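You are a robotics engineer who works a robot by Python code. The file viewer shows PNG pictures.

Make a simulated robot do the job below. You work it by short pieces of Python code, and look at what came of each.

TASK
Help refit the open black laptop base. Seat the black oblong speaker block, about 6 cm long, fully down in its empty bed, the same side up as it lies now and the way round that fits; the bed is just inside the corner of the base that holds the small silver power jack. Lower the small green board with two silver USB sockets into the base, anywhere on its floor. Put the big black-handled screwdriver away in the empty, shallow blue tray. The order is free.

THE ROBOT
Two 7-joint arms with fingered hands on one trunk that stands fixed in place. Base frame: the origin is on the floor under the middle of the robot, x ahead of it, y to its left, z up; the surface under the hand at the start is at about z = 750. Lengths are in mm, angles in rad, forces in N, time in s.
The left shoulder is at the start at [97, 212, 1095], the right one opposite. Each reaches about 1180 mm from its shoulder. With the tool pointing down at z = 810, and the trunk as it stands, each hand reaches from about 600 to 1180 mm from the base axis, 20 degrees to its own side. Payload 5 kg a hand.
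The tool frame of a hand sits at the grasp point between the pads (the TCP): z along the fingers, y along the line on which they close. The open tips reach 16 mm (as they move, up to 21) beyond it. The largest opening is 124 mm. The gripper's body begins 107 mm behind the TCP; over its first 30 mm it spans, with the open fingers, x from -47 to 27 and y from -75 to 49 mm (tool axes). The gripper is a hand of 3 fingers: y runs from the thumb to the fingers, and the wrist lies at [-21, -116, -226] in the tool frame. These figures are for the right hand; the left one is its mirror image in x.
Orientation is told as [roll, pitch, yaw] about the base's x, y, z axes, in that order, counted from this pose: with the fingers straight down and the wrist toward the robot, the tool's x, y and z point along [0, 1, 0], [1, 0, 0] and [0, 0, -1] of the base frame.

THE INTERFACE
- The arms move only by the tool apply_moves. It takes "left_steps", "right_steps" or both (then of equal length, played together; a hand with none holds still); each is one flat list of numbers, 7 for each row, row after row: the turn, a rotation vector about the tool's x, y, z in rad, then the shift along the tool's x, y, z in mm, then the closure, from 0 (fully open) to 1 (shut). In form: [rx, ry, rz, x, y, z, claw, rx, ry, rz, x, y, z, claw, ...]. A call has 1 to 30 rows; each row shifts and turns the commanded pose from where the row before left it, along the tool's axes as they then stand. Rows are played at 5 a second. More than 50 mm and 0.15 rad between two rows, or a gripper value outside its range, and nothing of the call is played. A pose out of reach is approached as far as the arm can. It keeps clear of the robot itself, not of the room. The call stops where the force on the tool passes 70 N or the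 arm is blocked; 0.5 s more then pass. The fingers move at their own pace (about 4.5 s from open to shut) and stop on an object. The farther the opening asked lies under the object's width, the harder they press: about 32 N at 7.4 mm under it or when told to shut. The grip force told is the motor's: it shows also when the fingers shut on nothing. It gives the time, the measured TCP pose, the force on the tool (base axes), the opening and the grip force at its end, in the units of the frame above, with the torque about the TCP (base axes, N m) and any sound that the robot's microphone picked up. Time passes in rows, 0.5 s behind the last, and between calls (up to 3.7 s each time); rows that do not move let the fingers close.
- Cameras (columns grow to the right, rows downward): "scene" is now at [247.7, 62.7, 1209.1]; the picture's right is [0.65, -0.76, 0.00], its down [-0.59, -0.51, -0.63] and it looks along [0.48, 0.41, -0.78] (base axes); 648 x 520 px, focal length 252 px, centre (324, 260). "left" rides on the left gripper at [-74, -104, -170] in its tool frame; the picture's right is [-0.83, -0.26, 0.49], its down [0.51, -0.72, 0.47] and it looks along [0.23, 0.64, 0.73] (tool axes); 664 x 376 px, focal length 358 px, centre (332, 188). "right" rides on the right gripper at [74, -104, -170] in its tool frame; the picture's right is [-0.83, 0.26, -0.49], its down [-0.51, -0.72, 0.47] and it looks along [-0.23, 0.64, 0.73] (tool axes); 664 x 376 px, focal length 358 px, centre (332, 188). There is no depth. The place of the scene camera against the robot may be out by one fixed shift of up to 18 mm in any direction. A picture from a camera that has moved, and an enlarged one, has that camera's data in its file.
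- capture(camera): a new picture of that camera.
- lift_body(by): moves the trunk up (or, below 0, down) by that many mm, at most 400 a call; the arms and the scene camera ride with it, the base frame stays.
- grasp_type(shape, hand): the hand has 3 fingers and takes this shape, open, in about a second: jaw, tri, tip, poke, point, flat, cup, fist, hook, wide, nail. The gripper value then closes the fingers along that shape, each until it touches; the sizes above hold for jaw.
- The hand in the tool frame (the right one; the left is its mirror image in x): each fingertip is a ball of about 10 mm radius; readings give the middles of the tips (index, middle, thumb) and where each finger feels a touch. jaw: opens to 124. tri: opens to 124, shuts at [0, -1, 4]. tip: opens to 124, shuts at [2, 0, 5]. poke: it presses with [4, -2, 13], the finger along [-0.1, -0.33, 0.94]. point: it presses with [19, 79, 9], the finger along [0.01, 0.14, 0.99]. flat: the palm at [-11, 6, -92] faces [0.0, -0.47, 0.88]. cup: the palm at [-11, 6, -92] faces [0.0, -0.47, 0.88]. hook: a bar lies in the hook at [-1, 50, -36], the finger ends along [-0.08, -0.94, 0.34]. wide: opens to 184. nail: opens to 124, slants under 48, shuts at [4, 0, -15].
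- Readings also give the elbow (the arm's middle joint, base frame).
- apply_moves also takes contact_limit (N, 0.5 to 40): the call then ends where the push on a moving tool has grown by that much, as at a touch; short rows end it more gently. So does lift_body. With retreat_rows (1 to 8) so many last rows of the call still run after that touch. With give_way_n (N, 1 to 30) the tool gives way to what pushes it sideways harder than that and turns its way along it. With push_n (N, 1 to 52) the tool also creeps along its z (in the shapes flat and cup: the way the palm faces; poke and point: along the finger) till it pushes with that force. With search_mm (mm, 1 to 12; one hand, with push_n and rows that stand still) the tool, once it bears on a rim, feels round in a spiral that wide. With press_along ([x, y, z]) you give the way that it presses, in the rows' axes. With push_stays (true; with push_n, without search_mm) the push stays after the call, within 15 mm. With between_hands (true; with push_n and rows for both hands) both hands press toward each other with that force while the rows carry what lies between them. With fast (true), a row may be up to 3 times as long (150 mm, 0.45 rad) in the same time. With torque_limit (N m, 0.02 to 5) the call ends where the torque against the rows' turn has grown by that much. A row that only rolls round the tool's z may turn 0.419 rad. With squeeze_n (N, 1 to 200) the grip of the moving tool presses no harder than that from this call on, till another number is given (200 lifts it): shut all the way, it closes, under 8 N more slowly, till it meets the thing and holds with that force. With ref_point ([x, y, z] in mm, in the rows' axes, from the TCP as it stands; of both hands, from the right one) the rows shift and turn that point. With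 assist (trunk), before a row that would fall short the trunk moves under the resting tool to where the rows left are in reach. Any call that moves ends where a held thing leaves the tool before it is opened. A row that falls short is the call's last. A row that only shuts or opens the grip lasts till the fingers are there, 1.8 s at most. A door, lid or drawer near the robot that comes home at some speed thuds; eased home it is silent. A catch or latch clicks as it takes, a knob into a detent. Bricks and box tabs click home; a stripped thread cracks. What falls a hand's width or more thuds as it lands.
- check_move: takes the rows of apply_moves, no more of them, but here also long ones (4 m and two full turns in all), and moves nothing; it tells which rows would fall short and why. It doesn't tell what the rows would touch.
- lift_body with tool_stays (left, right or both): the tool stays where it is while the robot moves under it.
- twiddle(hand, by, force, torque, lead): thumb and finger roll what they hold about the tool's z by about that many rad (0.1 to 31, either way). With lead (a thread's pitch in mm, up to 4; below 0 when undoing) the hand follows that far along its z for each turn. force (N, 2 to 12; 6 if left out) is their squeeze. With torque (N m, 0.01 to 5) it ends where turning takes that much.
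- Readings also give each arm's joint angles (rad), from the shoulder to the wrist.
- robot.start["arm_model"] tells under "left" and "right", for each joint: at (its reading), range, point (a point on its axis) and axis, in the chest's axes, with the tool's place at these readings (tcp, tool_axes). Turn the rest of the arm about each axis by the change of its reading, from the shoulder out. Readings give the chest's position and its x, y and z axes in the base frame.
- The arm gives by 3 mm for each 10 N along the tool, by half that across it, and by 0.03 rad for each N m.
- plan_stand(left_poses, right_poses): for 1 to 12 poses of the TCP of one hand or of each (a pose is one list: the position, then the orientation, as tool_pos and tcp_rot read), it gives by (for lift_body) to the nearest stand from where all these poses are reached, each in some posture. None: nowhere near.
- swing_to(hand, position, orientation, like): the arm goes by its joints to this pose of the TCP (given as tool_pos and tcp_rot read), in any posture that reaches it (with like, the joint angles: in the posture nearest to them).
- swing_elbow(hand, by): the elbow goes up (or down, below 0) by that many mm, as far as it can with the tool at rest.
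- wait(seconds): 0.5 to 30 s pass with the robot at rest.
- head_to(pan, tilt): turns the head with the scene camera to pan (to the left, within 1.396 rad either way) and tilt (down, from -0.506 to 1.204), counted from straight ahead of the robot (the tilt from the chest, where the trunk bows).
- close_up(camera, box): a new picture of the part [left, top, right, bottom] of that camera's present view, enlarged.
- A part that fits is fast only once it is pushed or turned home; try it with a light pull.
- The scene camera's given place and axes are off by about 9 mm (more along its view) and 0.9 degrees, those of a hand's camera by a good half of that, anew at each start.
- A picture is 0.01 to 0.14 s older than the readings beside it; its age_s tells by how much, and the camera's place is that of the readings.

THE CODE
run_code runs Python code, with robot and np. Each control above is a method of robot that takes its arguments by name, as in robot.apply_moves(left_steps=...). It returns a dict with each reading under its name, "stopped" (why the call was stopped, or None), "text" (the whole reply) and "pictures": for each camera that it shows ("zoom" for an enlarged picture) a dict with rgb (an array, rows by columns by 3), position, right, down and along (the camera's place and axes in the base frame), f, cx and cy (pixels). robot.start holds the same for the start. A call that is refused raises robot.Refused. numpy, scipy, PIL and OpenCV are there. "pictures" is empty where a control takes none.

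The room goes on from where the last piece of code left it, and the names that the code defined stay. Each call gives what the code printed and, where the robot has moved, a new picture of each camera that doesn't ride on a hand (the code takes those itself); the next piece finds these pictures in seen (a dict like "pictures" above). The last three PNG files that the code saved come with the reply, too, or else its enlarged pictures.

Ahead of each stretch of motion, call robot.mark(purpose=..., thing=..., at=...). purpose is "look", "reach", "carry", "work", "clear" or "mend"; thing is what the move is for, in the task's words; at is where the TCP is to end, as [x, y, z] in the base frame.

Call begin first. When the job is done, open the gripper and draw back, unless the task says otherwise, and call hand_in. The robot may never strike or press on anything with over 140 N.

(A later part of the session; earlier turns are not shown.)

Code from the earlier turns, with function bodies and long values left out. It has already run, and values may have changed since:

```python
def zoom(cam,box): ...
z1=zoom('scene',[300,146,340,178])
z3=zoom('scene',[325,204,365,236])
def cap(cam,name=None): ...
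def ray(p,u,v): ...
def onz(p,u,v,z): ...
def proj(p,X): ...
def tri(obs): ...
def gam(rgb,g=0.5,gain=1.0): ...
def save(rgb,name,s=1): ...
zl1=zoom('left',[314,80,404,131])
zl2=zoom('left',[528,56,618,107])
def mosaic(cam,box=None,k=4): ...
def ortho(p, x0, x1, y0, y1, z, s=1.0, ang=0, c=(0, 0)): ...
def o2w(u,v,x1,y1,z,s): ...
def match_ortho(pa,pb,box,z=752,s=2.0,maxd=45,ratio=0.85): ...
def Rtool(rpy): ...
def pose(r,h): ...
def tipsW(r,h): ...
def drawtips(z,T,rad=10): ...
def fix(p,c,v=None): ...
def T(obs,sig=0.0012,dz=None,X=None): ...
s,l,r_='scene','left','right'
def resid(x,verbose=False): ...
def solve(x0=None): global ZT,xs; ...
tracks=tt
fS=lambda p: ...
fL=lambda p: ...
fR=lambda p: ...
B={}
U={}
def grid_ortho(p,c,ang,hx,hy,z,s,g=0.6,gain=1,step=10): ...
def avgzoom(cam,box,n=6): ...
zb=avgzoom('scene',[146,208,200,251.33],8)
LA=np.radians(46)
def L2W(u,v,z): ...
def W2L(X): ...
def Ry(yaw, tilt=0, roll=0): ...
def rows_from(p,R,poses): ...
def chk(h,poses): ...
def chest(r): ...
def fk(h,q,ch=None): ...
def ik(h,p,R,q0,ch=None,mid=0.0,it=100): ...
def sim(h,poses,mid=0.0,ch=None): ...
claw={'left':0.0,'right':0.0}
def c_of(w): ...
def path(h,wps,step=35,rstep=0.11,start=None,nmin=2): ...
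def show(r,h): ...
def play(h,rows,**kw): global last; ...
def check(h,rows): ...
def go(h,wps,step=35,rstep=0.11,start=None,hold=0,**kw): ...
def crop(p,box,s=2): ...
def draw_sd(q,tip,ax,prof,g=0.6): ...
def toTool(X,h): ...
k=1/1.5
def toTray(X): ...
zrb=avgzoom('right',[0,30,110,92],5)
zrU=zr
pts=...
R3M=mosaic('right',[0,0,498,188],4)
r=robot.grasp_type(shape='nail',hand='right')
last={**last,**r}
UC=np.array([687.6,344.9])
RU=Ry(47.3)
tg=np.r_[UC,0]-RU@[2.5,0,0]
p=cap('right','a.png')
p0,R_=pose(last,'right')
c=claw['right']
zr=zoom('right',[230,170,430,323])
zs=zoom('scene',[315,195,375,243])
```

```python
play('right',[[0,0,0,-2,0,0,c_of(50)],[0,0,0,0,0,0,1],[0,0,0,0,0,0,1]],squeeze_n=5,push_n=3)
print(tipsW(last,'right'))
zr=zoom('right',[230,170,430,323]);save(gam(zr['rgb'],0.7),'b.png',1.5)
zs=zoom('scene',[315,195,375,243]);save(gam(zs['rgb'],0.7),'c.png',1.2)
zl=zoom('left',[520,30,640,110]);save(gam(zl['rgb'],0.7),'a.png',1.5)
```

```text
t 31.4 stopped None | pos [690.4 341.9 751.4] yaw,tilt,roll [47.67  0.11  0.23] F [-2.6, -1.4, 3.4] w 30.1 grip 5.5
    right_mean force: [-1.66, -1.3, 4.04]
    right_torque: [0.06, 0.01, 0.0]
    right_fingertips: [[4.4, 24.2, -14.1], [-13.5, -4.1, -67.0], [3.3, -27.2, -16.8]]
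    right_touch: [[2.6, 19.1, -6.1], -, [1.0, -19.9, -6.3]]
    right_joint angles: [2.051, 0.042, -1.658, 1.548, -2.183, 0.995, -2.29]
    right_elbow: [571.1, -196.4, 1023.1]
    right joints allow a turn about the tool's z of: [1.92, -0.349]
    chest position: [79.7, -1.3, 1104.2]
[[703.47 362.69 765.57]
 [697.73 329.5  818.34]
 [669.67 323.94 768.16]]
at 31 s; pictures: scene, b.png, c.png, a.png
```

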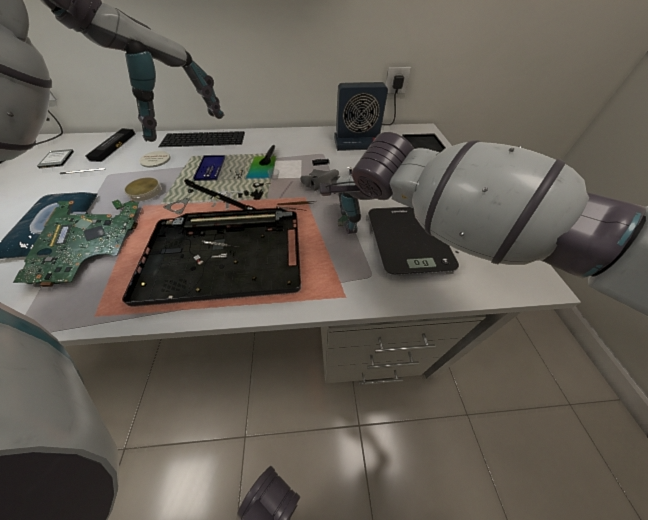

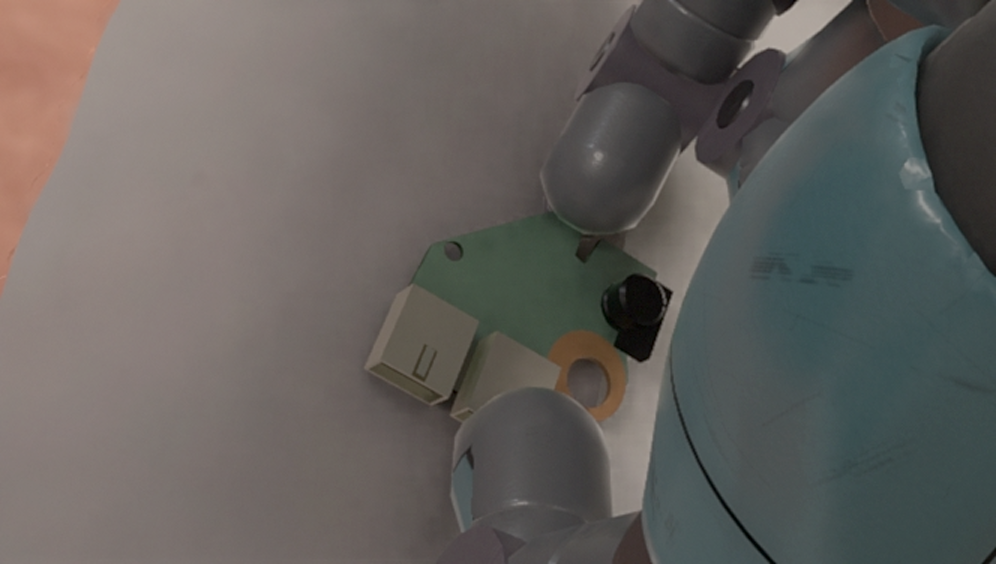

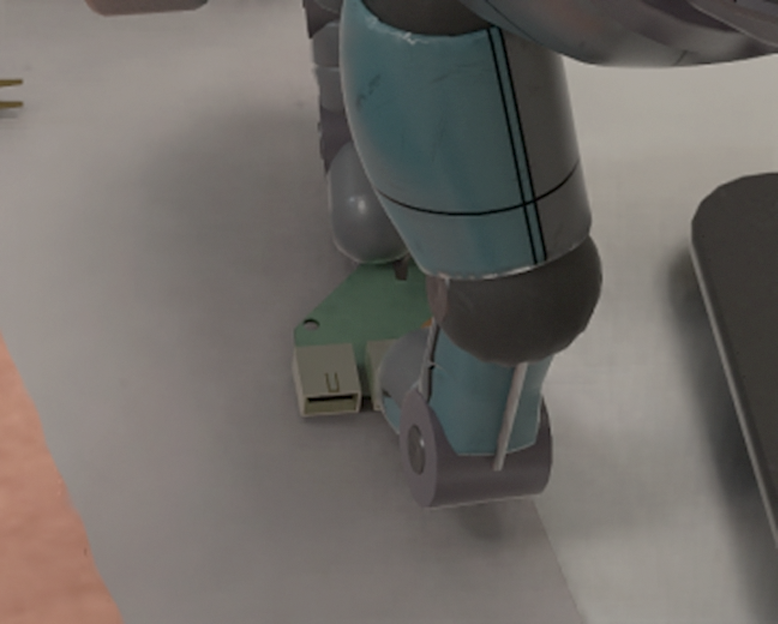

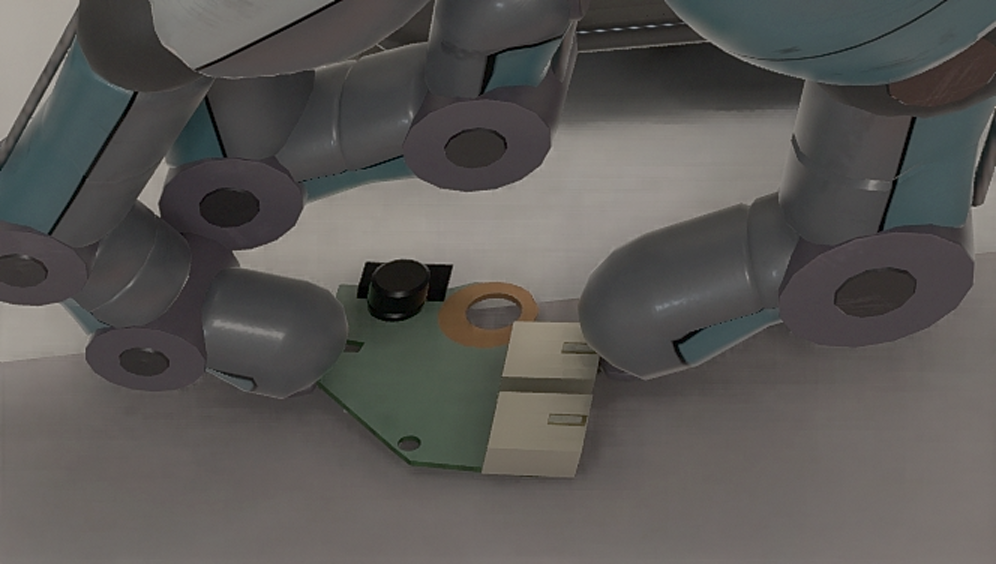

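```python
UP=L2W(-100,-258,755)
robot.mark(purpose='carry',thing='small green board with two silver USB sockets',at=[float(a) for a in UP])
play('right',[[0,0,0,0,0,-4,1],[0,0,0,0,0,-6,1],[0,0,0,0,0,-6,1]])
zr=zoom('right',[230,170,430,323]);save(gam(zr['rgb'],0.7),'b.png',1.5)
zs=zoom('scene',[315,195,375,243]);save(gam(zs['rgb'],0.7),'c.png',1.2)
zl=zoom('left',[520,30,640,110]);save(gam(zl['rgb'],0.7),'a.png',1.5)
```

```text
t 32.4 stopped None | pos [690.3 342.4 765.5] yaw,tilt,roll [47.44  0.17  0.17] F [-1.0, 0.2, -0.4] w 29.1 grip 5.0
    right_torque: [-0.01, 0.0, 0.05]
    right_fingertips: [[4.4, 24.2, -14.1], [-12.8, -4.2, -67.5], [2.7, -26.5, -16.7]]
    right_touch: [[4.4, 19.3, -5.9], -, [7.1, -20.3, -5.5]]
    right_joint angles: [2.068, 0.044, -1.648, 1.559, -2.168, 1.011, -2.292]
    right_elbow: [571.5, -196.9, 1029.5]
    right joints allow a turn about the tool's z of: [1.92, -0.349]
    chest position: [80.1, -1.0, 1104.1]
at 32 s; pictures: scene, b.png, c.png, a.png
```

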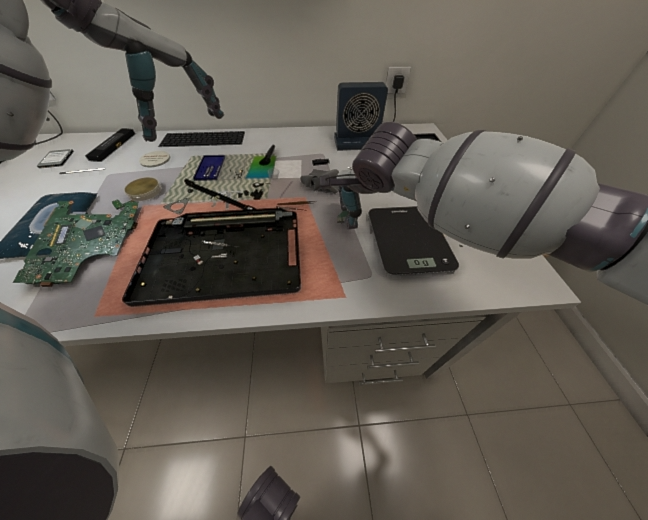

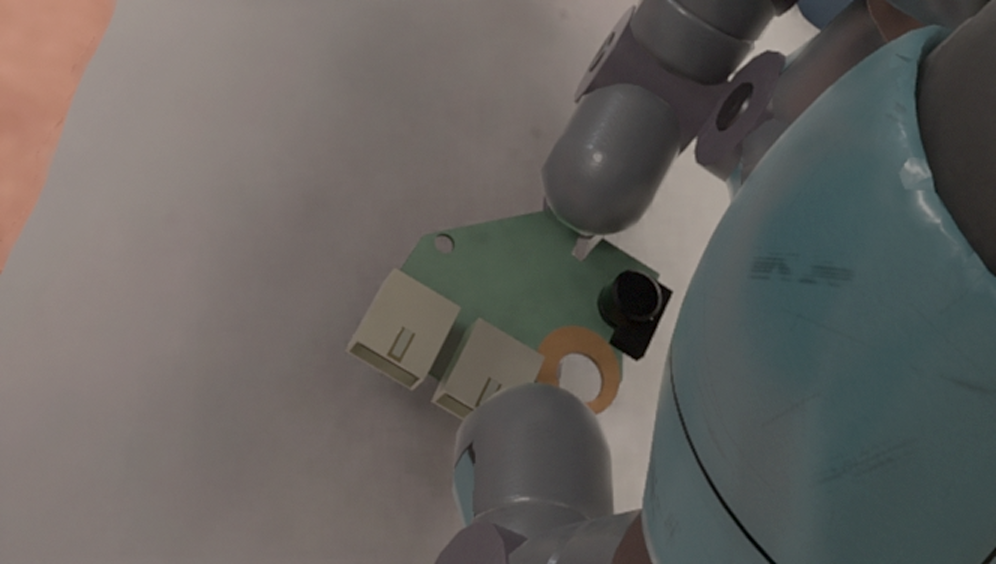

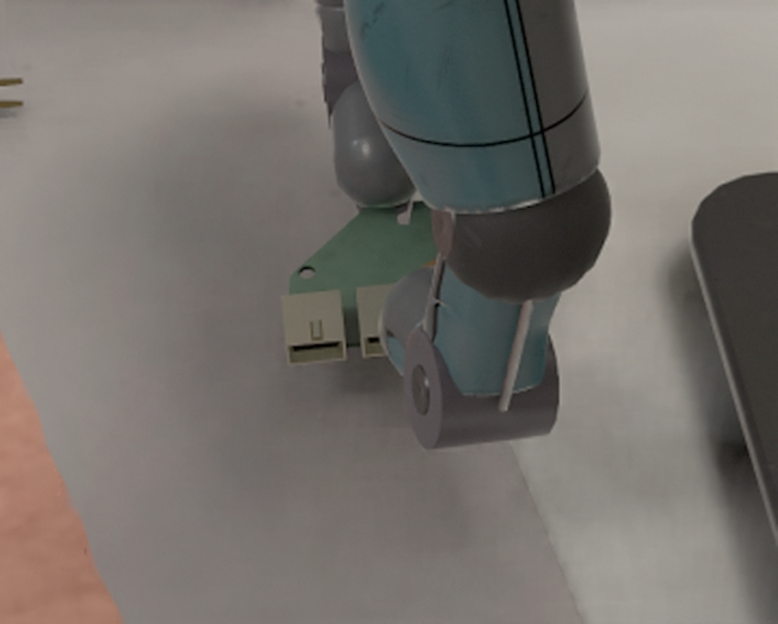

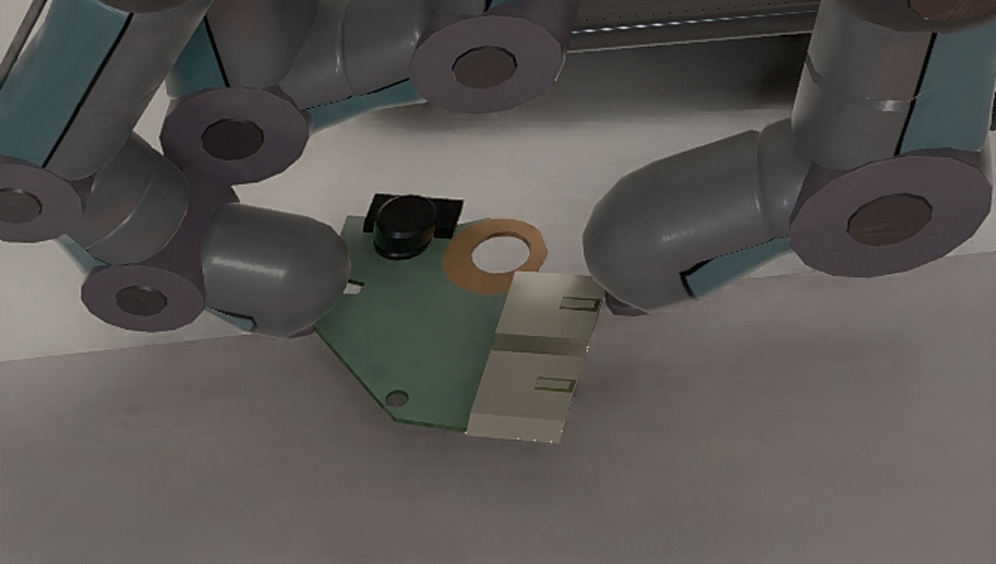

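```python
UP=L2W(-105,-272,757);print(UP)
robot.mark(purpose='carry',thing='small green board with two silver USB sockets',at=[float(a) for a in UP])
p0,R_=pose(last,'right')
w1=p0+(UP-p0)*0.25;w1[2]=792
w2=p0+(UP-p0)*0.55;w2[2]=800
w3=p0+(UP-p0)*0.88;w3[2]=795
go('right',[(w1,R_,1),(w2,R_,1),(w3,R_,1),((UP[0],UP[1],777),R_,1)],step=16)
p=cap('right','a.png');R5=p
zr=zoom('right',[230,170,430,323]);save(gam(zr['rgb'],0.7),'b.png',1.5)
zs=zoom('scene',[215,215,315,295]);save(gam(zs['rgb'],0.7),'c.png',1.2)
```

```text
[477.72 405.52 757.  ]
20 rows: every row is in reach
t 36.8 stopped None | pos [478.6 406.1 775.6] yaw,tilt,roll [47.44  0.17  0.29] F [-0.2, 0.4, 0.0] w 29.1 grip 5.2
    right_torque: [0.01, 0.0, 0.02]
    right_fingertips: [[4.4, 24.2, -14.1], [-12.8, -4.2, -67.5], [2.7, -26.5, -16.7]]
    right_touch: [[4.4, 19.8, -5.9], -, [7.2, -19.1, -6.1]]
    right_joint angles: [2.005, -0.126, -1.637, 1.845, -2.365, 1.323, -1.922]
    right_elbow: [561.2, -114.0, 1004.5]
    right joints allow a turn about the tool's z of: [1.222, -0.873]
    chest position: [80.2, -0.9, 1104.1]
at 37 s; pictures: scene, a.png, b.png, c.png
```

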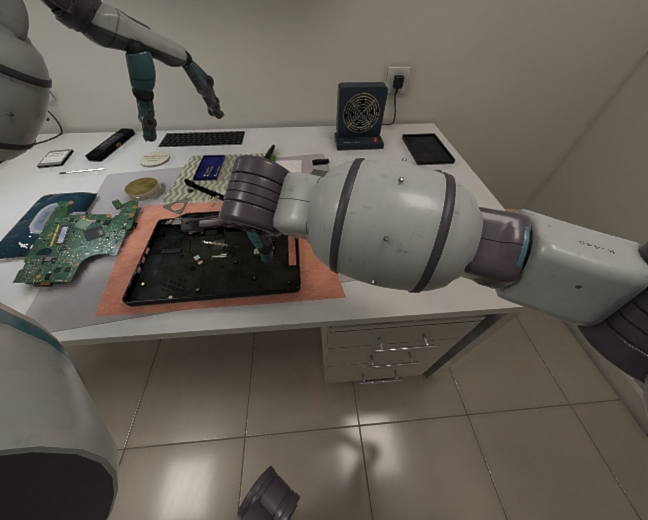

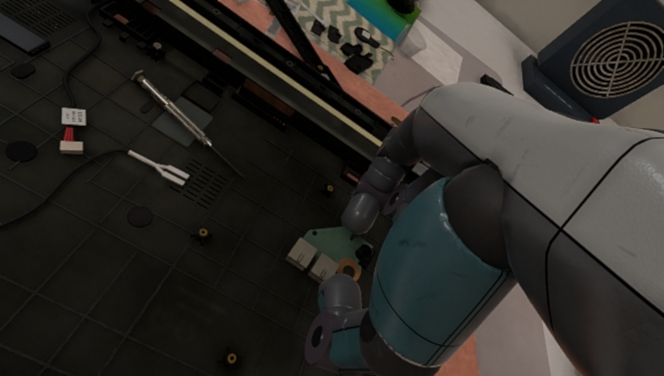

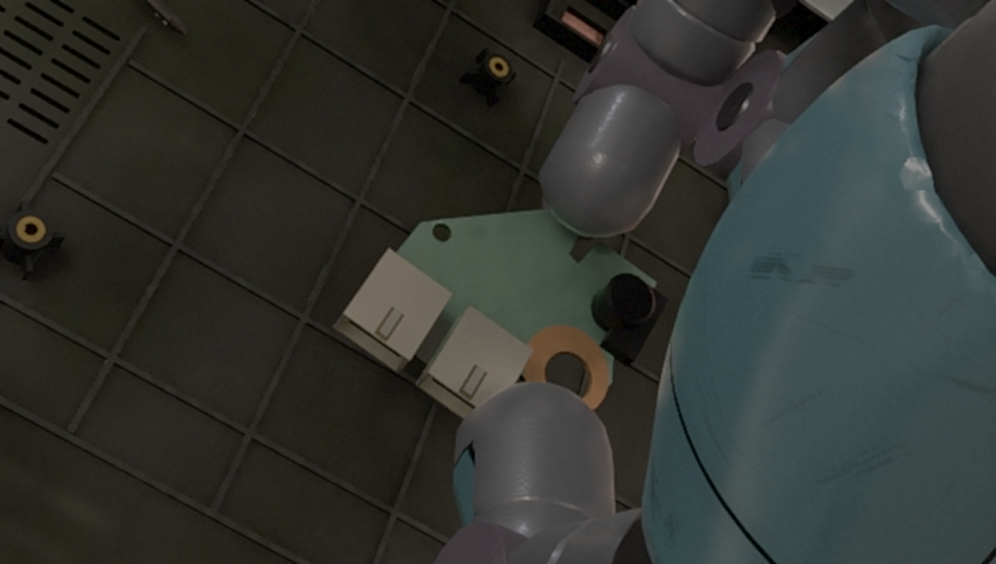

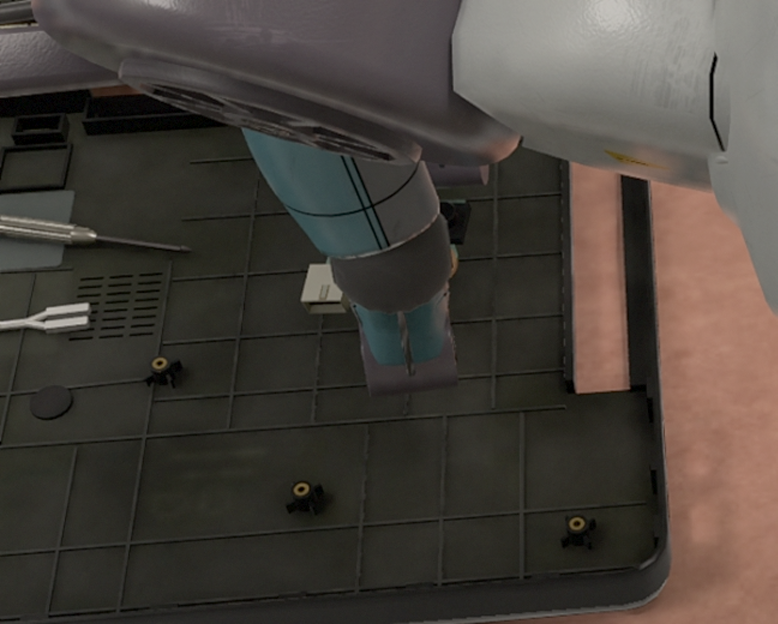

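```python
R5M=mosaic('right',[0,0,332,376],4)
rows=[[0,0,0,0,0,d,1] for d in (3,4,4,3,2,2,1.5,1.5,1.5,1.5)]
play('right',rows,contact_limit=2.5)
zr=zoom('right',[230,170,430,323]);save(gam(zr['rgb'],0.7),'b.png',1.5)
zs=zoom('scene',[235,230,295,278]);save(gam(zs['rgb'],0.7),'c.png',1.2)
```

```text
t 39.2 stopped stopped in row 10 (right hand): the force on the tool changed by as much as was asked; the commanded pose now lies on the row's line, as far along as the tool got | pos [477.8 405.  756.6] yaw,tilt,roll [47.73  0.34  0.34] F [-0.5, 0.2, 0.8] w 29.2 grip 5.4
    right_torque: [0.06, 0.04, 0.01]
    right_fingertips: [[4.4, 24.2, -14.1], [-12.8, -4.2, -67.5], [2.7, -26.5, -16.7]]
    right_touch: [[3.4, 18.9, -5.9], -, [6.8, -20.5, -7.5]]
    right_joint angles: [1.93, -0.12, -1.621, 1.836, -2.423, 1.346, -1.962]
    right_elbow: [550.9, -121.0, 968.5]
    right joints allow a turn about the tool's z of: [1.222, -0.873]
    chest position: [80.6, 0.1, 1105.0]
    stopped in row 10 (right hand): the force on the tool changed by as much as was asked; the commanded pose now lies on the row's line, as far along as the tool got
at 39 s; pictures: scene, b.png, c.png
```

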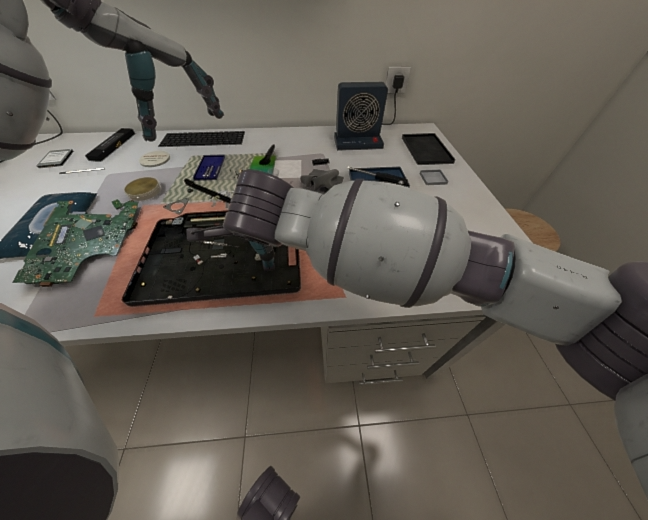

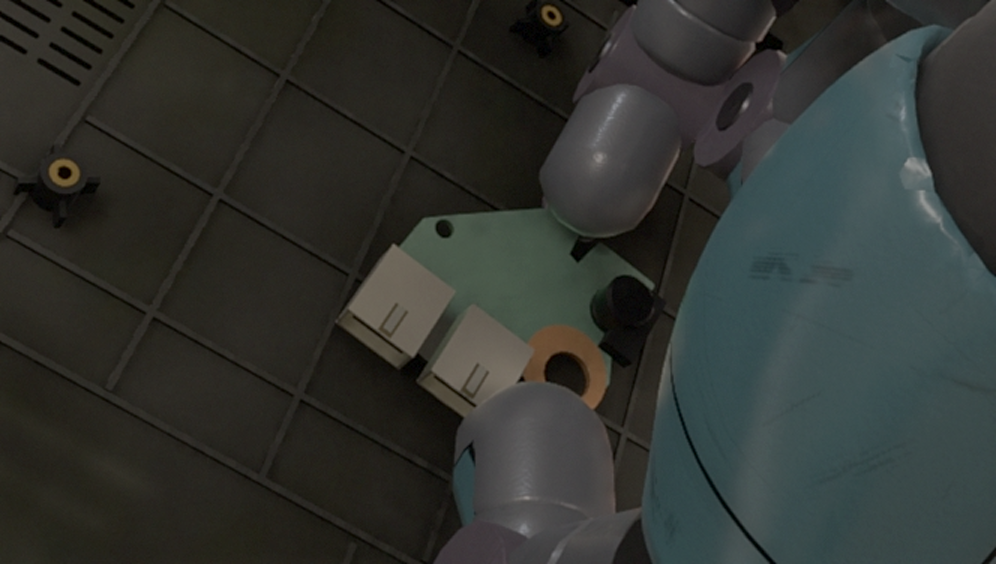

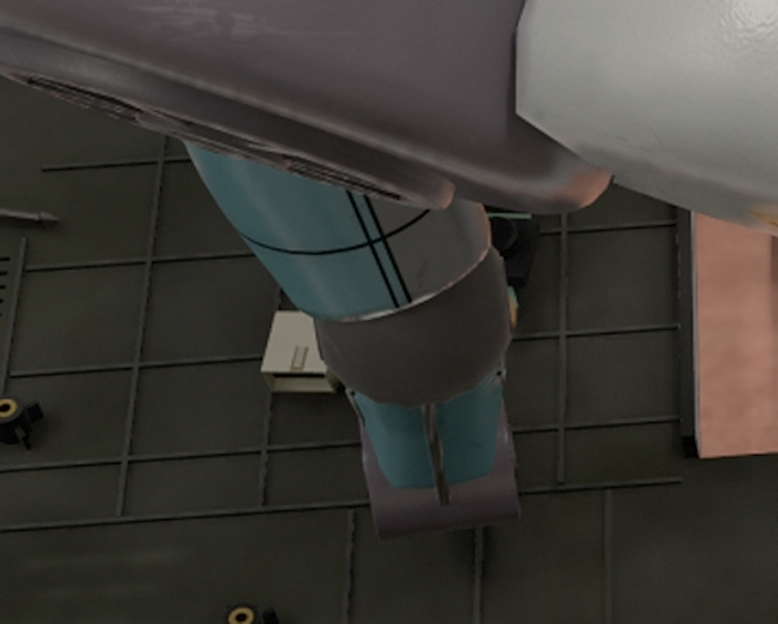

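```python
def campose(h,p,R):
    ref=cap(h); p0,R0_=pose(last,h); M=R@R0_.T
    q=dict(ref); q['position']=np.array(p)+M@(ref['position']-p0)
    for kk in ('right','down','along'): q[kk]=M@ref[kk]
    return fix(q,h)
PK=(497,365,925);RK=Ry(66)
print(proj(campose('right',PK,RK),[L2W(-9,-20,760),L2W(20,-20,800),L2W(-105,-270,755),(863,585,760)]))
p0,R_=pose(last,'right')
robot.mark(purpose='clear',thing='small green board with two silver USB sockets',at=list(PK))
play('right',[[0,0,0,0,0,0,c_of(52)]])
go('right',[((p0[0],p0[1],790),R_,c_of(54)),(PK,RK,c_of(70))],step=28)
p=cap('right','a.png');R6=p
uv=proj(fR(p),L2W(-5,-20,760));print(uv)
zrB=avgzoom('right',[uv[0]-55,max(0,uv[1]-35),uv[0]+55,max(0,uv[1]-35)+70],8);save(gam(zrB['rgb'],0.7,4),'b.png',2.2)
zs=zoom('scene',[235,230,295,278]);save(gam(zs['rgb'],0.7),'c.png',1.2)
```

```text
[[143.28  60.63]
 [170.04  27.87]
 [230.05 275.68]
 [461.99 186.12]]
t 40.6 stopped None | pos [477.7 405.1 756.8] yaw,tilt,roll [47.67  0.23  0.23] F [-0.4, 0.0, 0.7] w 51.4 grip 0.0
    right_mean force: [0.04, -0.13, 0.33]
    right_torque: [0.02, -0.02, 0.01]
    right_fingertips: [[3.0, 35.6, -10.5], [-12.6, -5.4, -57.7], [2.9, -37.3, -12.8]]
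    right_touch: [[5.9, 32.2, 0.2], -, -]
    right_joint angles: [1.93, -0.12, -1.621, 1.836, -2.423, 1.346, -1.96]
    right_elbow: [552.2, -115.8, 966.0]
    right joints allow a turn about the tool's z of: [1.222, -0.873]
    chest position: [80.6, 0.1, 1105.0]
9 rows: every row is in reach
t 42.8 stopped None | pos [495.4 366.2 924.2] yaw,tilt,roll [65.78 -0.23 -0.23] F [-0.1, -0.8, -0.4] w 70.6 grip 0.1
    right_torque: [-0.01, -0.02, 0.01]
    right_fingertips: [[-0.4, 44.6, 4.7], [-13.3, -4.1, -56.6], [0.2, -46.3, 2.1]]
    right_joint angles: [2.246, 0.0, -1.491, 1.89, -1.957, 1.171, -2.314]
    right_elbow: [574.7, -179.3, 1121.7]
    right joints allow a turn about the tool's z of: [1.92, -0.349]
    chest position: [80.6, 0.1, 1104.8]
[147.12  58.24]
at 43 s; pictures: scene, a.png, b.png, c.png
```

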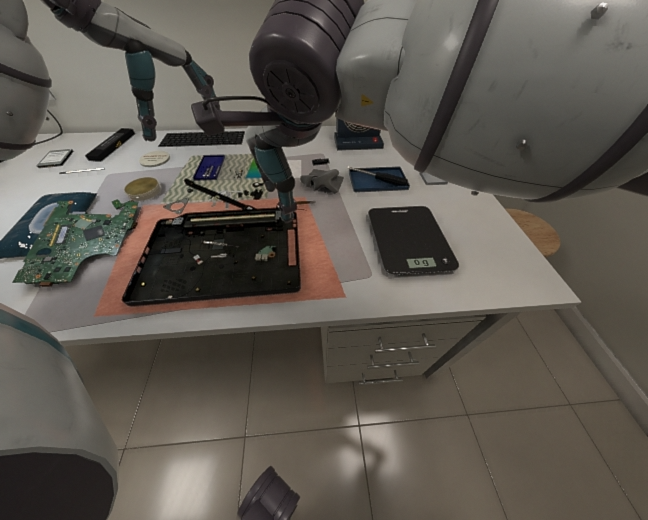

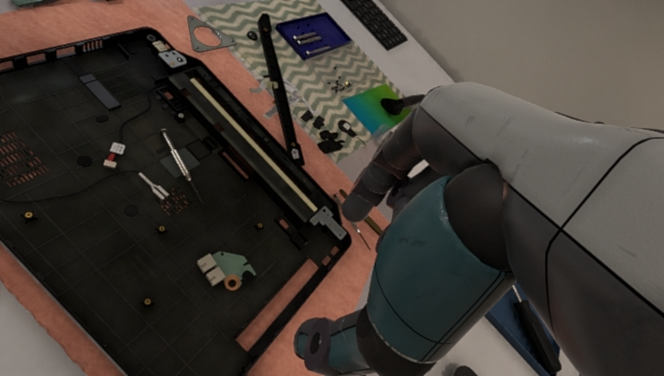

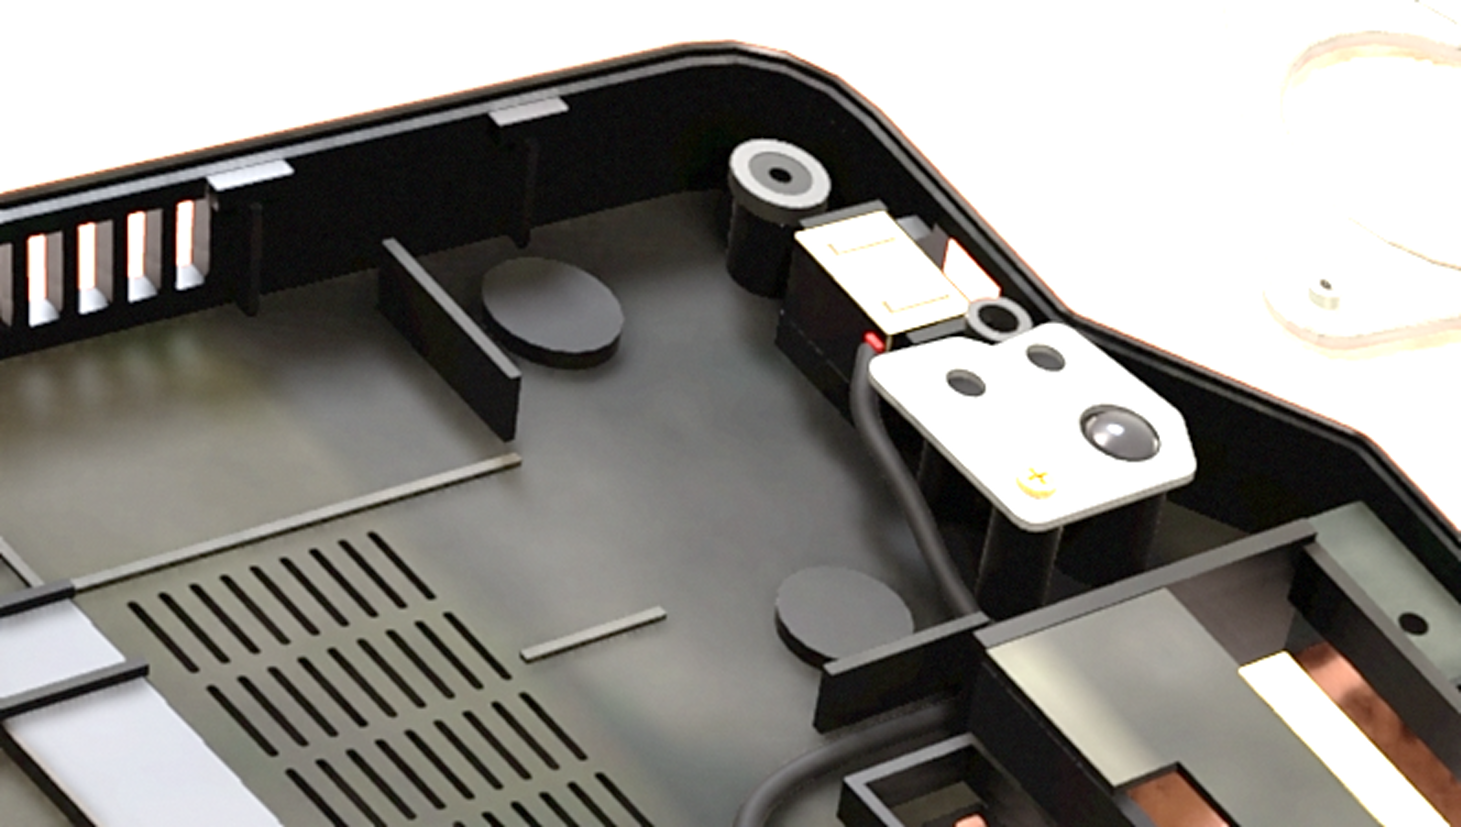

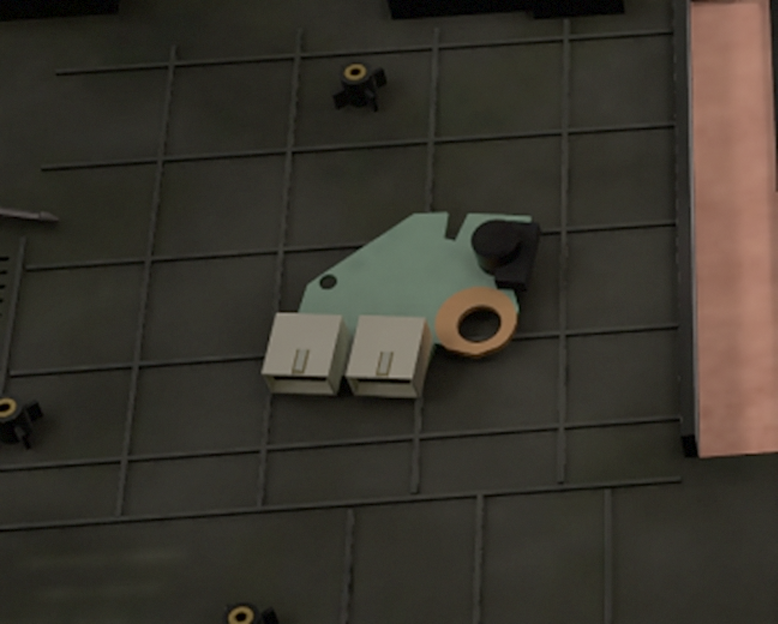

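```python
k2=1/2.2
bedpts=dict(
 fwTL_in=((302,703),(393,239)),fwTR_in=((502,689),(522,375)),fwTR_out=((499,701),(509,379)),fwBR_out=((541,758),(503,441)),
 rwTN_in=((937,647),(823,662)),rwTN_out=((951,646),(833,673)),rwTF_in=((981,516),(980,614)),rwBN_out=((987,707),(822,733)),
 padL=((446,652),(552,304)),padR=((900,625),(845,616)),
 post=((472,403),(780,175)),jackFL=((538,423),(795,233)),jackFR=((690,416),(888,335)),jackBL=((567,349),(884,211)),
 h1=((777,380),(965,382)),h2=((804,312),(1045,357)),screw=((907,384),(1036,475)),
 plFL=((702,436),(869,368)),plFR=((942,424),(1025,524)),
 rib1=((564,761),(519,457)),rib2=((785,744),(663,610)),rib2n=((744,856),(524,656)),
 red=((681,432),(875,341)),lrib=((364,648),(524,247)),clip=((296,499),(569,108)),clipn=((273,555),(501,126)),
 vent1=((544,893),(371,534)),vent2=((982,863),(650,829)),bat=((1027,513),(987,647)))
def bedtri():
    BP={}
    for n,(a,b) in bedpts.items():
        X,res=tri([(fS(zb),a[0]*k2,a[1]*k2),(fR(zrB),b[0]*k2,b[1]*k2)]);BP[n]=X;print(n,W2L(X),res[0].round(2))
    return BP
for n in ('h1','rib2','fwTL_in'):
    a,b=bedpts[n];T([(s,zb,a[0]*k2,a[1]*k2),(r_,zrB,b[0]*k2,b[1]*k2)],0.002)
k8=1/0.8
tracks[1]['obs'].append((r_,R3M,1306*k8,188*k8));tracks[5]['obs'].append((r_,R3M,1021*k8,54*k8));tracks[12]['obs'].append((r_,R3M,865*k8,498*k8));tracks[13]['obs'].append((r_,R3M,690*k8,529*k8))
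T([(s,z1,217,327),(l,zl1,524*k,456*k),(r_,R3M,1074*k8,160*k8)])
ZT0,ZTs=751,1.0
solve(xs)
BP=bedtri()
```

```text
[[  9.38 -10.42   9.81  -1.98  12.09  -0.32]
 [ -4.5    0.64  10.37   0.97   2.29  -4.87]
 [ -0.99  -0.08  -5.29   6.43  -7.37  -7.09]] 751.4368061995713 28.601986195370312
[[1.71 1.18 0.9  1.57 2.21 1.23]
 [1.06 0.94 1.31 2.28 2.52 1.76]
 [0.8  0.84 1.01 1.94 1.86 1.71]] 0.7959250007341871
fwTL_in [-22.72   4.66 763.72] 0.17
fwTR_in [-23.19 -13.66 764.45] 0.1
fwTR_out [-24.3  -13.46 764.04] 0.05
fwBR_out [-24.89 -14.18 757.03] 0.05
rwTN_in [-20.59 -51.82 764.15] 0.11
rwTN_out [-20.58 -53.15 764.13] 0.05
rwTF_in [ -4.13 -52.57 765.13] 0.25
rwBN_out [-20.78 -53.29 756.19] 0.04
padL [-10.83  -2.01 758.13] 0.05
padR [-11.11 -43.81 758.36] 0.04
post [ 12.29  -2.68 768.56] 0.18
jackFL [  7.96 -10.29 769.42] 0.08
jackFR [  7.11 -24.63 770.03] 0.07
jackBL [ 17.6  -10.67 770.  ] 0.23
h1 [  7.58 -34.17 773.32] 0.15
h2 [ 16.41 -34.61 774.02] 0.1
screw [  5.83 -46.47 773.53] 0.04
plFL [  0.93 -28.97 772.57] 0.35
plFR [  2.58 -49.48 771.16] 0.07
rib1 [-23.86 -15.21 755.51] 0.01
rib2 [-24.58 -36.01 756.62] 0.04
rib2n [-38.85 -35.96 756.33] 0.05
red [  7.11 -23.08 767.99] 0.11
lrib [ -5.95   8.31 754.53] 0.37
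clip [ -3.1    7.55 771.43] 0.07
clipn [ -9.78   7.96 770.62] 0.07
vent1 [-41.17 -18.41 755.38] 0.15
vent2 [-42.48 -58.07 757.37] 0.48
bat [-10.78 -60.59 771.3 ] 0.05
at 43 s; pictures: none, as the robot has not moved
```

```python
zz=dict(fwTL_in=764.2,fwTR_in=764.2,fwTR_out=764.2,fwBR_out=756.2,rwTN_in=764.2,rwTN_out=764.2,rwTF_in=764.2,rwBN_out=756.2,padL=758.25,padR=758.25,jackFL=769.8,jackFR=769.8,plFL=773.2,plFR=773.2,lrib=756.2,vent1=756.2,vent2=756.2,clip=771.2,clipn=771.2)
for n,z_ in zz.items():
    a,b=bedpts[n];print(n,W2L(onz(fS(zb),a[0]*k2,a[1]*k2,z_)),W2L(onz(fR(zrB),b[0]*k2,b[1]*k2,z_)))
cc=L2W(-10,-20,0)[:2]
for nm,z_ in (('a.png',758.2),('b.png',764.2),('c.png',773.2)):
    save(np.hstack([grid_ortho(fS(zb),cc,LA,35,45,z_,9,0.6,4,5),grid_ortho(fR(zrB),cc,LA,35,45,z_,9,0.6,4,5)]),nm)
```

```text
fwTL_in [-23.1    4.49 764.2 ] [-23.13   4.03 764.2 ]
fwTR_in [-22.84 -13.34 764.2 ] [-23.07 -13.59 764.2 ]
fwTR_out [-24.44 -13.52 764.2 ] [-24.43 -13.64 764.2 ]
fwBR_out [-23.99 -13.49 756.2 ] [-24.38 -13.6  756.2 ]
rwTN_in [-20.71 -51.99 764.2 ] [-20.59 -51.72 764.2 ]
rwTN_out [-20.69 -53.25 764.2 ] [-20.62 -53.14 764.2 ]
rwTF_in [ -2.94 -51.63 764.2 ] [ -3.54 -52.24 764.2 ]
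rwBN_out [-20.77 -53.25 756.2 ] [-20.8  -53.35 756.2 ]
padL [-10.93  -2.04 758.25] [-10.95  -2.18 758.25]
padR [-10.96 -43.68 758.25] [-11.05 -43.79 758.25]
jackFL [  7.58 -10.5  769.8 ] [  7.62 -10.7  769.8 ]
jackFR [  7.33 -24.54 769.8 ] [  7.33 -24.36 769.8 ]
plFL [  0.48 -29.   773.2 ] [  0.28 -29.89 773.2 ]
plFR [  0.2  -50.99 773.2 ] [  1.05 -50.83 773.2 ]
lrib [ -7.47   7.45 756.2 ] [ -7.31   6.45 756.2 ]
vent1 [-41.9  -18.84 756.2 ] [-41.72 -19.23 756.2 ]
vent2 [-41.55 -57.88 756.2 ] [-41.64 -56.75 756.2 ]
clip [ -2.78   7.83 771.2 ] [ -2.97   7.65 771.2 ]
clipn [-10.37   7.57 771.2 ] [-10.24   7.36 771.2 ]
at 43 s; pictures: a.png, b.png, c.png
```

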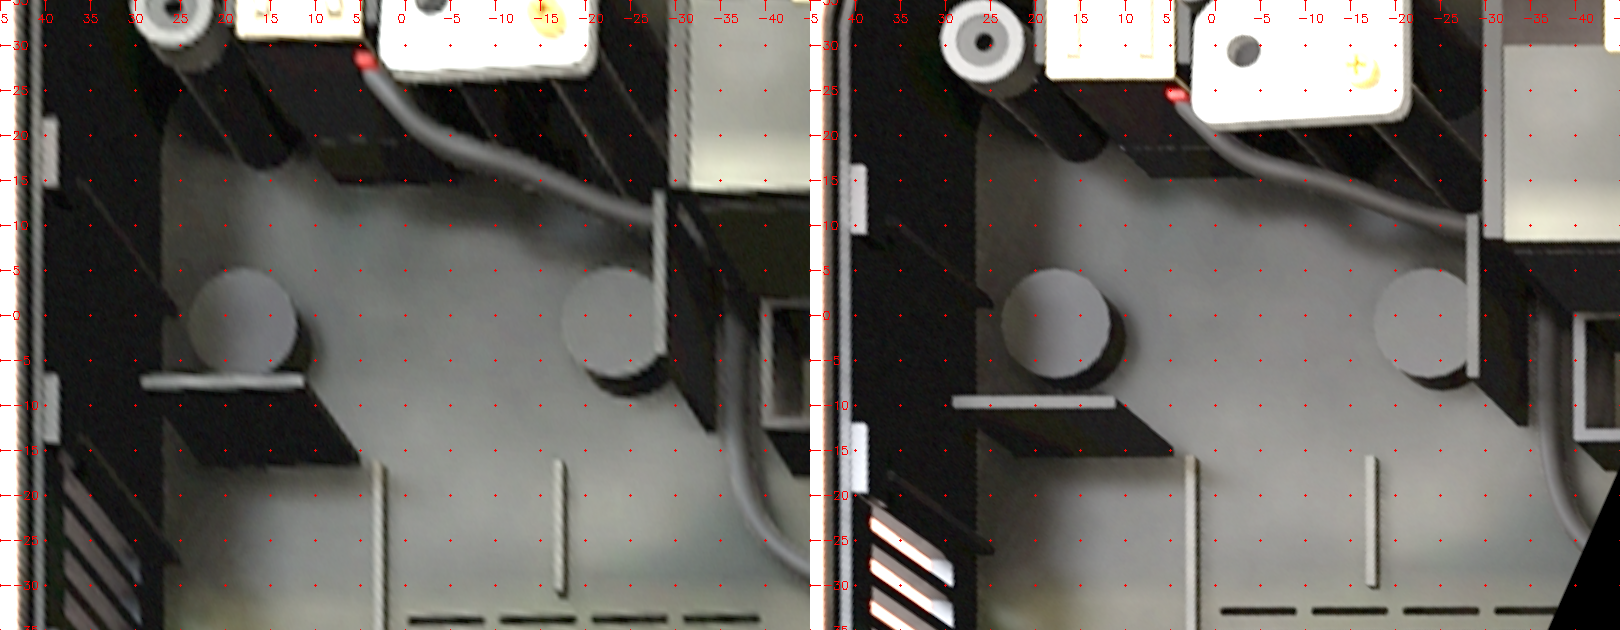

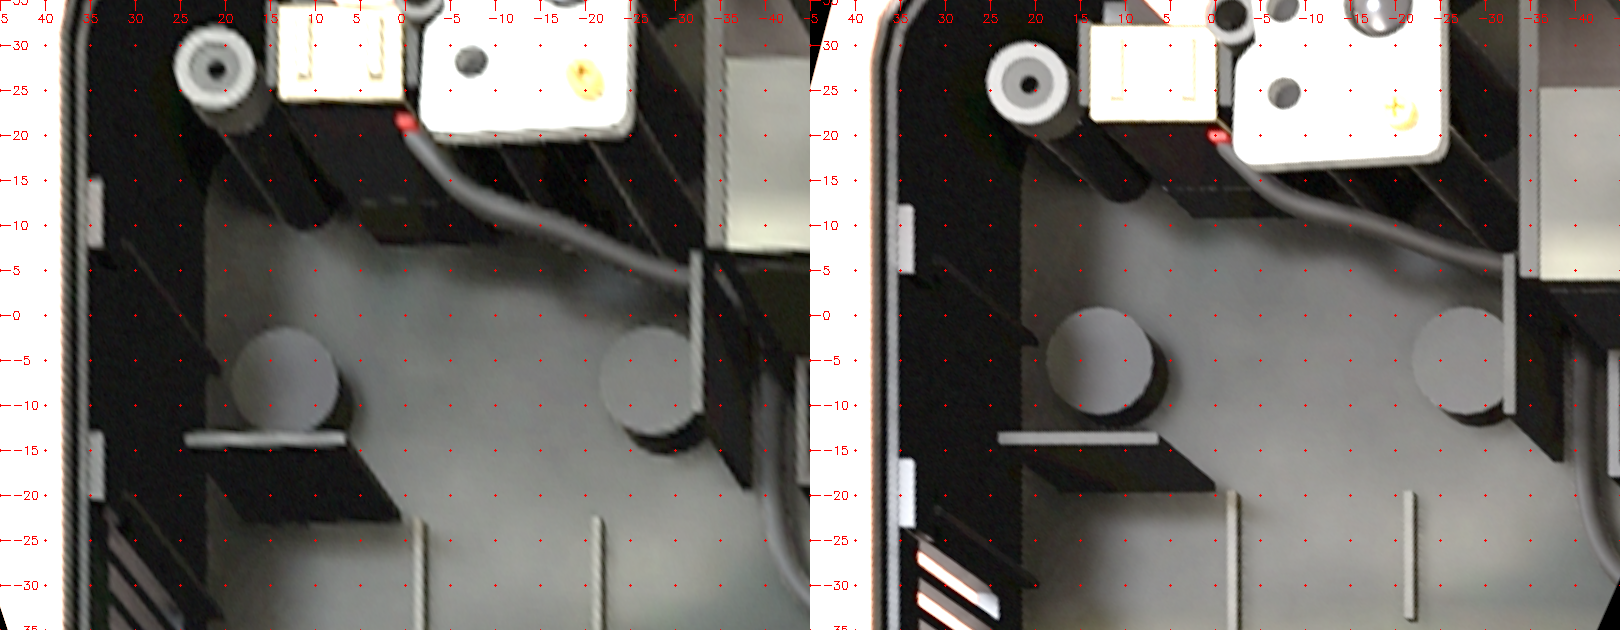

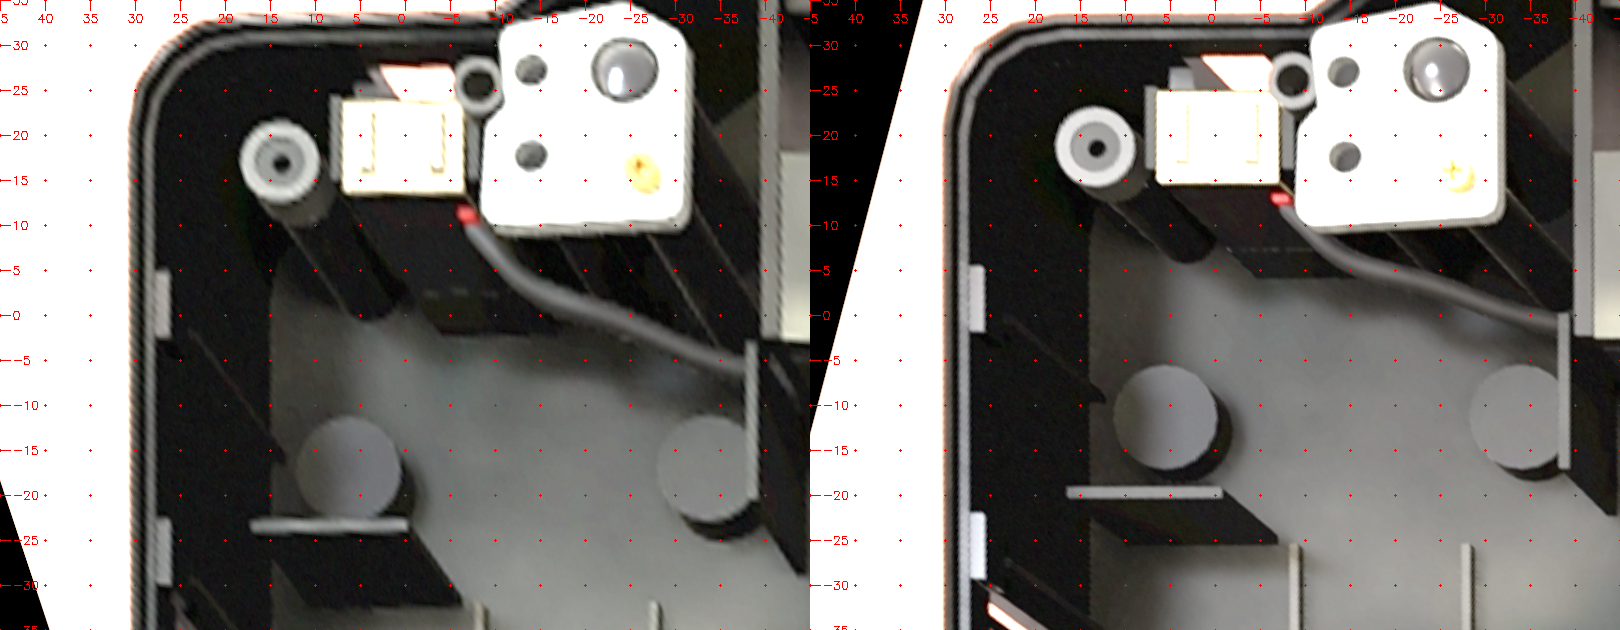

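```python
bl=dict(topNL=((214,289),(494,412)),botNL=((217,327),(524,456)),topFL=((197,232),(376,423)),topFR=((466,208),(491,120)),botNR=((445,303),(612,196)),lipL=((249,219),(388,357)),lipR=((345,211),(427,252)),notch=((437,242),(547,153)))
for n,(a,b) in bl.items():
    X,res=tri([(fS(z1),*a),(fL(zl1),b[0]*k,b[1]*k)]);B[n]=X;print(n,X,res, onz(fL(zl1),b[0]*k,b[1]*k,761.7 if 'bot' not in n else 751.3))
print([onz(fR(zrb),u/2,v/2,z_) for u,v,z_ in [(636,256,761.7),(618,437,761.7),(390,398,761.7),(376,505,761.7),(404,654,751.3)]])
BC=(onz(fL(zl1),494*k,412*k,761.7)+onz(fL(zl1),491*k,120*k,761.7))/2
d=onz(fL(zl1),491*k,120*k,761.7)-onz(fL(zl1),376*k,423*k,761.7);BY=np.degrees(np.arctan2(d[1],d[0]))+90
print(BC,BY,np.linalg.norm(d))
seq=[((BC[0],BC[1],830),Ry(BY,3),0),((BC[0],BC[1],765),Ry(BY,3),0),((BC[0],BC[1],815),Ry(BY,3),0),((620,650,830),Ry(48,3),0),(L2W(-18,-24,815),Ry(46,5),0),(L2W(-15,-23,798),Ry(46,20),0),(L2W(-12,-22,779),Ry(46,20),0),(L2W(-12,-22,850),Ry(46,0),0)]
chk('left',seq); sim('left',seq,0.1)
```

```text
topNL [834.6  591.11 761.09] [0.86 0.86] [835.2  591.04 761.7 ]
botNL [834.61 591.1  751.73] [0.07 0.07] [835.18 591.14 751.3 ]
topFL [846.74 607.24 761.97] [0.21 0.21] [847.37 607.28 761.7 ]
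topFR [891.74 571.06 761.8 ] [0.14 0.14] [892.09 571.06 761.7 ]
botNR [873.35 561.31 751.63] [0.01 0.01] [873.76 561.32 751.3 ]
lipL [856.43 601.17 763.11] [0.25 0.25] [858.5  601.35 761.7 ]
lipR [873.14 588.94 762.29] [0.12 0.12] [874.04 589.   761.7 ]
notch [876.41 566.16 762.58] [0.31 0.31] [878.   566.18 761.7 ]
[array([891.76, 570.49, 761.7 ]), array([884.25, 560.79, 761.7 ]), array([877.44, 566.2 , 761.7 ]), array([873.22, 560.77, 761.7 ]), array([873.28, 560.74, 751.3 ])]
[863.65 581.05 761.7 ] 50.99402185498596 57.54868057491337
every row is in reach
left fingertips at the last pose, as now bent (base frame): [[418.0, 690.0, 846.0], [400.0, 707.0, 845.0], [312.0, 593.0, 848.0]]
[863.65 581.05 830.  ] [-0.4   2.21  0.61  1.48  1.18 -1.    1.59] err 0 0.00 elb [ 370.  584. 1225.] wr [ 767.  495. 1049.]
[863.65 581.05 765.  ] [-0.54  2.2   0.69  1.45  1.09 -0.97  1.65] err 0 0.00 elb [ 382.  586. 1185.] wr [767. 495. 984.]
[863.65 581.05 815.  ] [-0.47  2.18  0.71  1.47  1.13 -1.03  1.59] err 0 0.00 elb [ 368.  592. 1202.] wr [ 767.  495. 1034.]
[620 650 830] [ 0.07  1.41  0.56  2.01  0.79 -1.37  1.23] err 0 0.00 elb [  92.  687. 1028.] wr [ 519.  570. 1049.]
[359.76 640.38 815.  ] [-0.36  0.73  1.16  2.44  0.74 -1.41  0.83] err 0 0.00 elb [-172.  557.  896.] wr [ 251.  558. 1030.]
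[361.12 643.23 798.  ] [-0.26  0.52  1.02  2.51  0.41 -1.2   0.77] err 0 0.00 elb [-200.  478.  826.] wr [217. 524. 970.]
[362.49 646.09 779.  ] [-0.2   0.48  0.98  2.48  0.38 -1.18  0.71] err 0 0.00 elb [-193.  458.  800.] wr [218. 527. 951.]
[362.49 646.09 850.  ] [-0.37  0.83  1.27  2.4   0.91 -1.51  0.83] err 0 0.00 elb [-149.  587.  922.] wr [ 267.  578. 1076.]
at 43 s; pictures: scene
```

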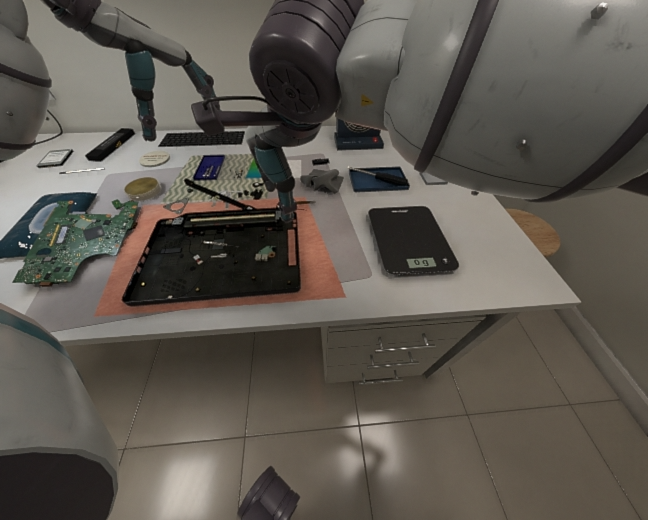

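```python
RB=Ry(51,2)
gb=np.array([863.4,580.9,0])+Ry(51)@[1.0,1.0,0]   # pinch middle: 1 mm left of the centre, half the lip
tg=gb-Ry(51)@[-1.5,0,0]
robot.mark(purpose='reach',thing='black oblong speaker block',at=[float(tg[0]),float(tg[1]),765])
r=robot.grasp_type(shape='tip',hand='left'); last={**last,**r}; claw['left']=0; show(r,'left')
go('left',[((780,595,880),Ry(40,2),c_of(62)),((tg[0],tg[1],800),RB,c_of(42))],step=32)
print(tipsW(last,'left'))
p=cap('left','a.png');L1=p
uv=proj(fL(p),BC);print(uv)
zl=zoom('left',[uv[0]-90,uv[1]-70,uv[0]+90,uv[1]+50]);save(gam(zl['rgb'],0.6,1.5),'b.png',2)
zs=zoom('scene',[290,125,350,173]);save(gam(zs['rgb'],0.6),'c.png',1.5)
```

```text
t 43.7 stopped None | pos [492.  618.6 988.8] yaw,tilt,roll [ 0.   -0.    0.06] F [0.8, 0.5, -0.7] w 116.5 grip 0.0
    left_torque: [0.0, -0.01, -0.01]
    left_fingertips: [[-1.2, 71.5, 3.5], [12.9, -3.8, -54.6], [0.1, -71.4, 2.3]]
    left_joint angles: [0.309, 1.101, 1.023, 2.093, 1.346, -1.709, 0.112]
    left_elbow: [55.8, 650.4, 910.6]
    chest position: [80.7, 0.2, 1104.8]
18 rows: every row is in reach
t 47.9 stopped None | pos [862.4 580.3 801. ] yaw,tilt,roll [51.11  1.83  0.17] F [-0.4, 0.0, 0.3] w 39.8 grip 0.0
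    left_torque: [0.01, -0.01, 0.0]
    left_fingertips: [[-0.9, 29.6, 4.8], [12.9, -4.2, -56.0], [0.1, -30.7, 4.0]]
    left_joint angles: [-0.417, 2.246, 0.55, 1.461, 1.211, -0.935, 1.623]
    left_elbow: [382.6, 573.6, 1227.0]
    left joints allow a turn about the tool's z of: [2.443, -1.571]
    chest position: [80.6, 0.2, 1105.5]
[[881.76 602.89 797.15]
 [848.73 583.63 856.88]
 [843.13 556.59 796.02]]
[361.8  282.75]
at 48 s; pictures: scene, a.png, b.png, c.png
```

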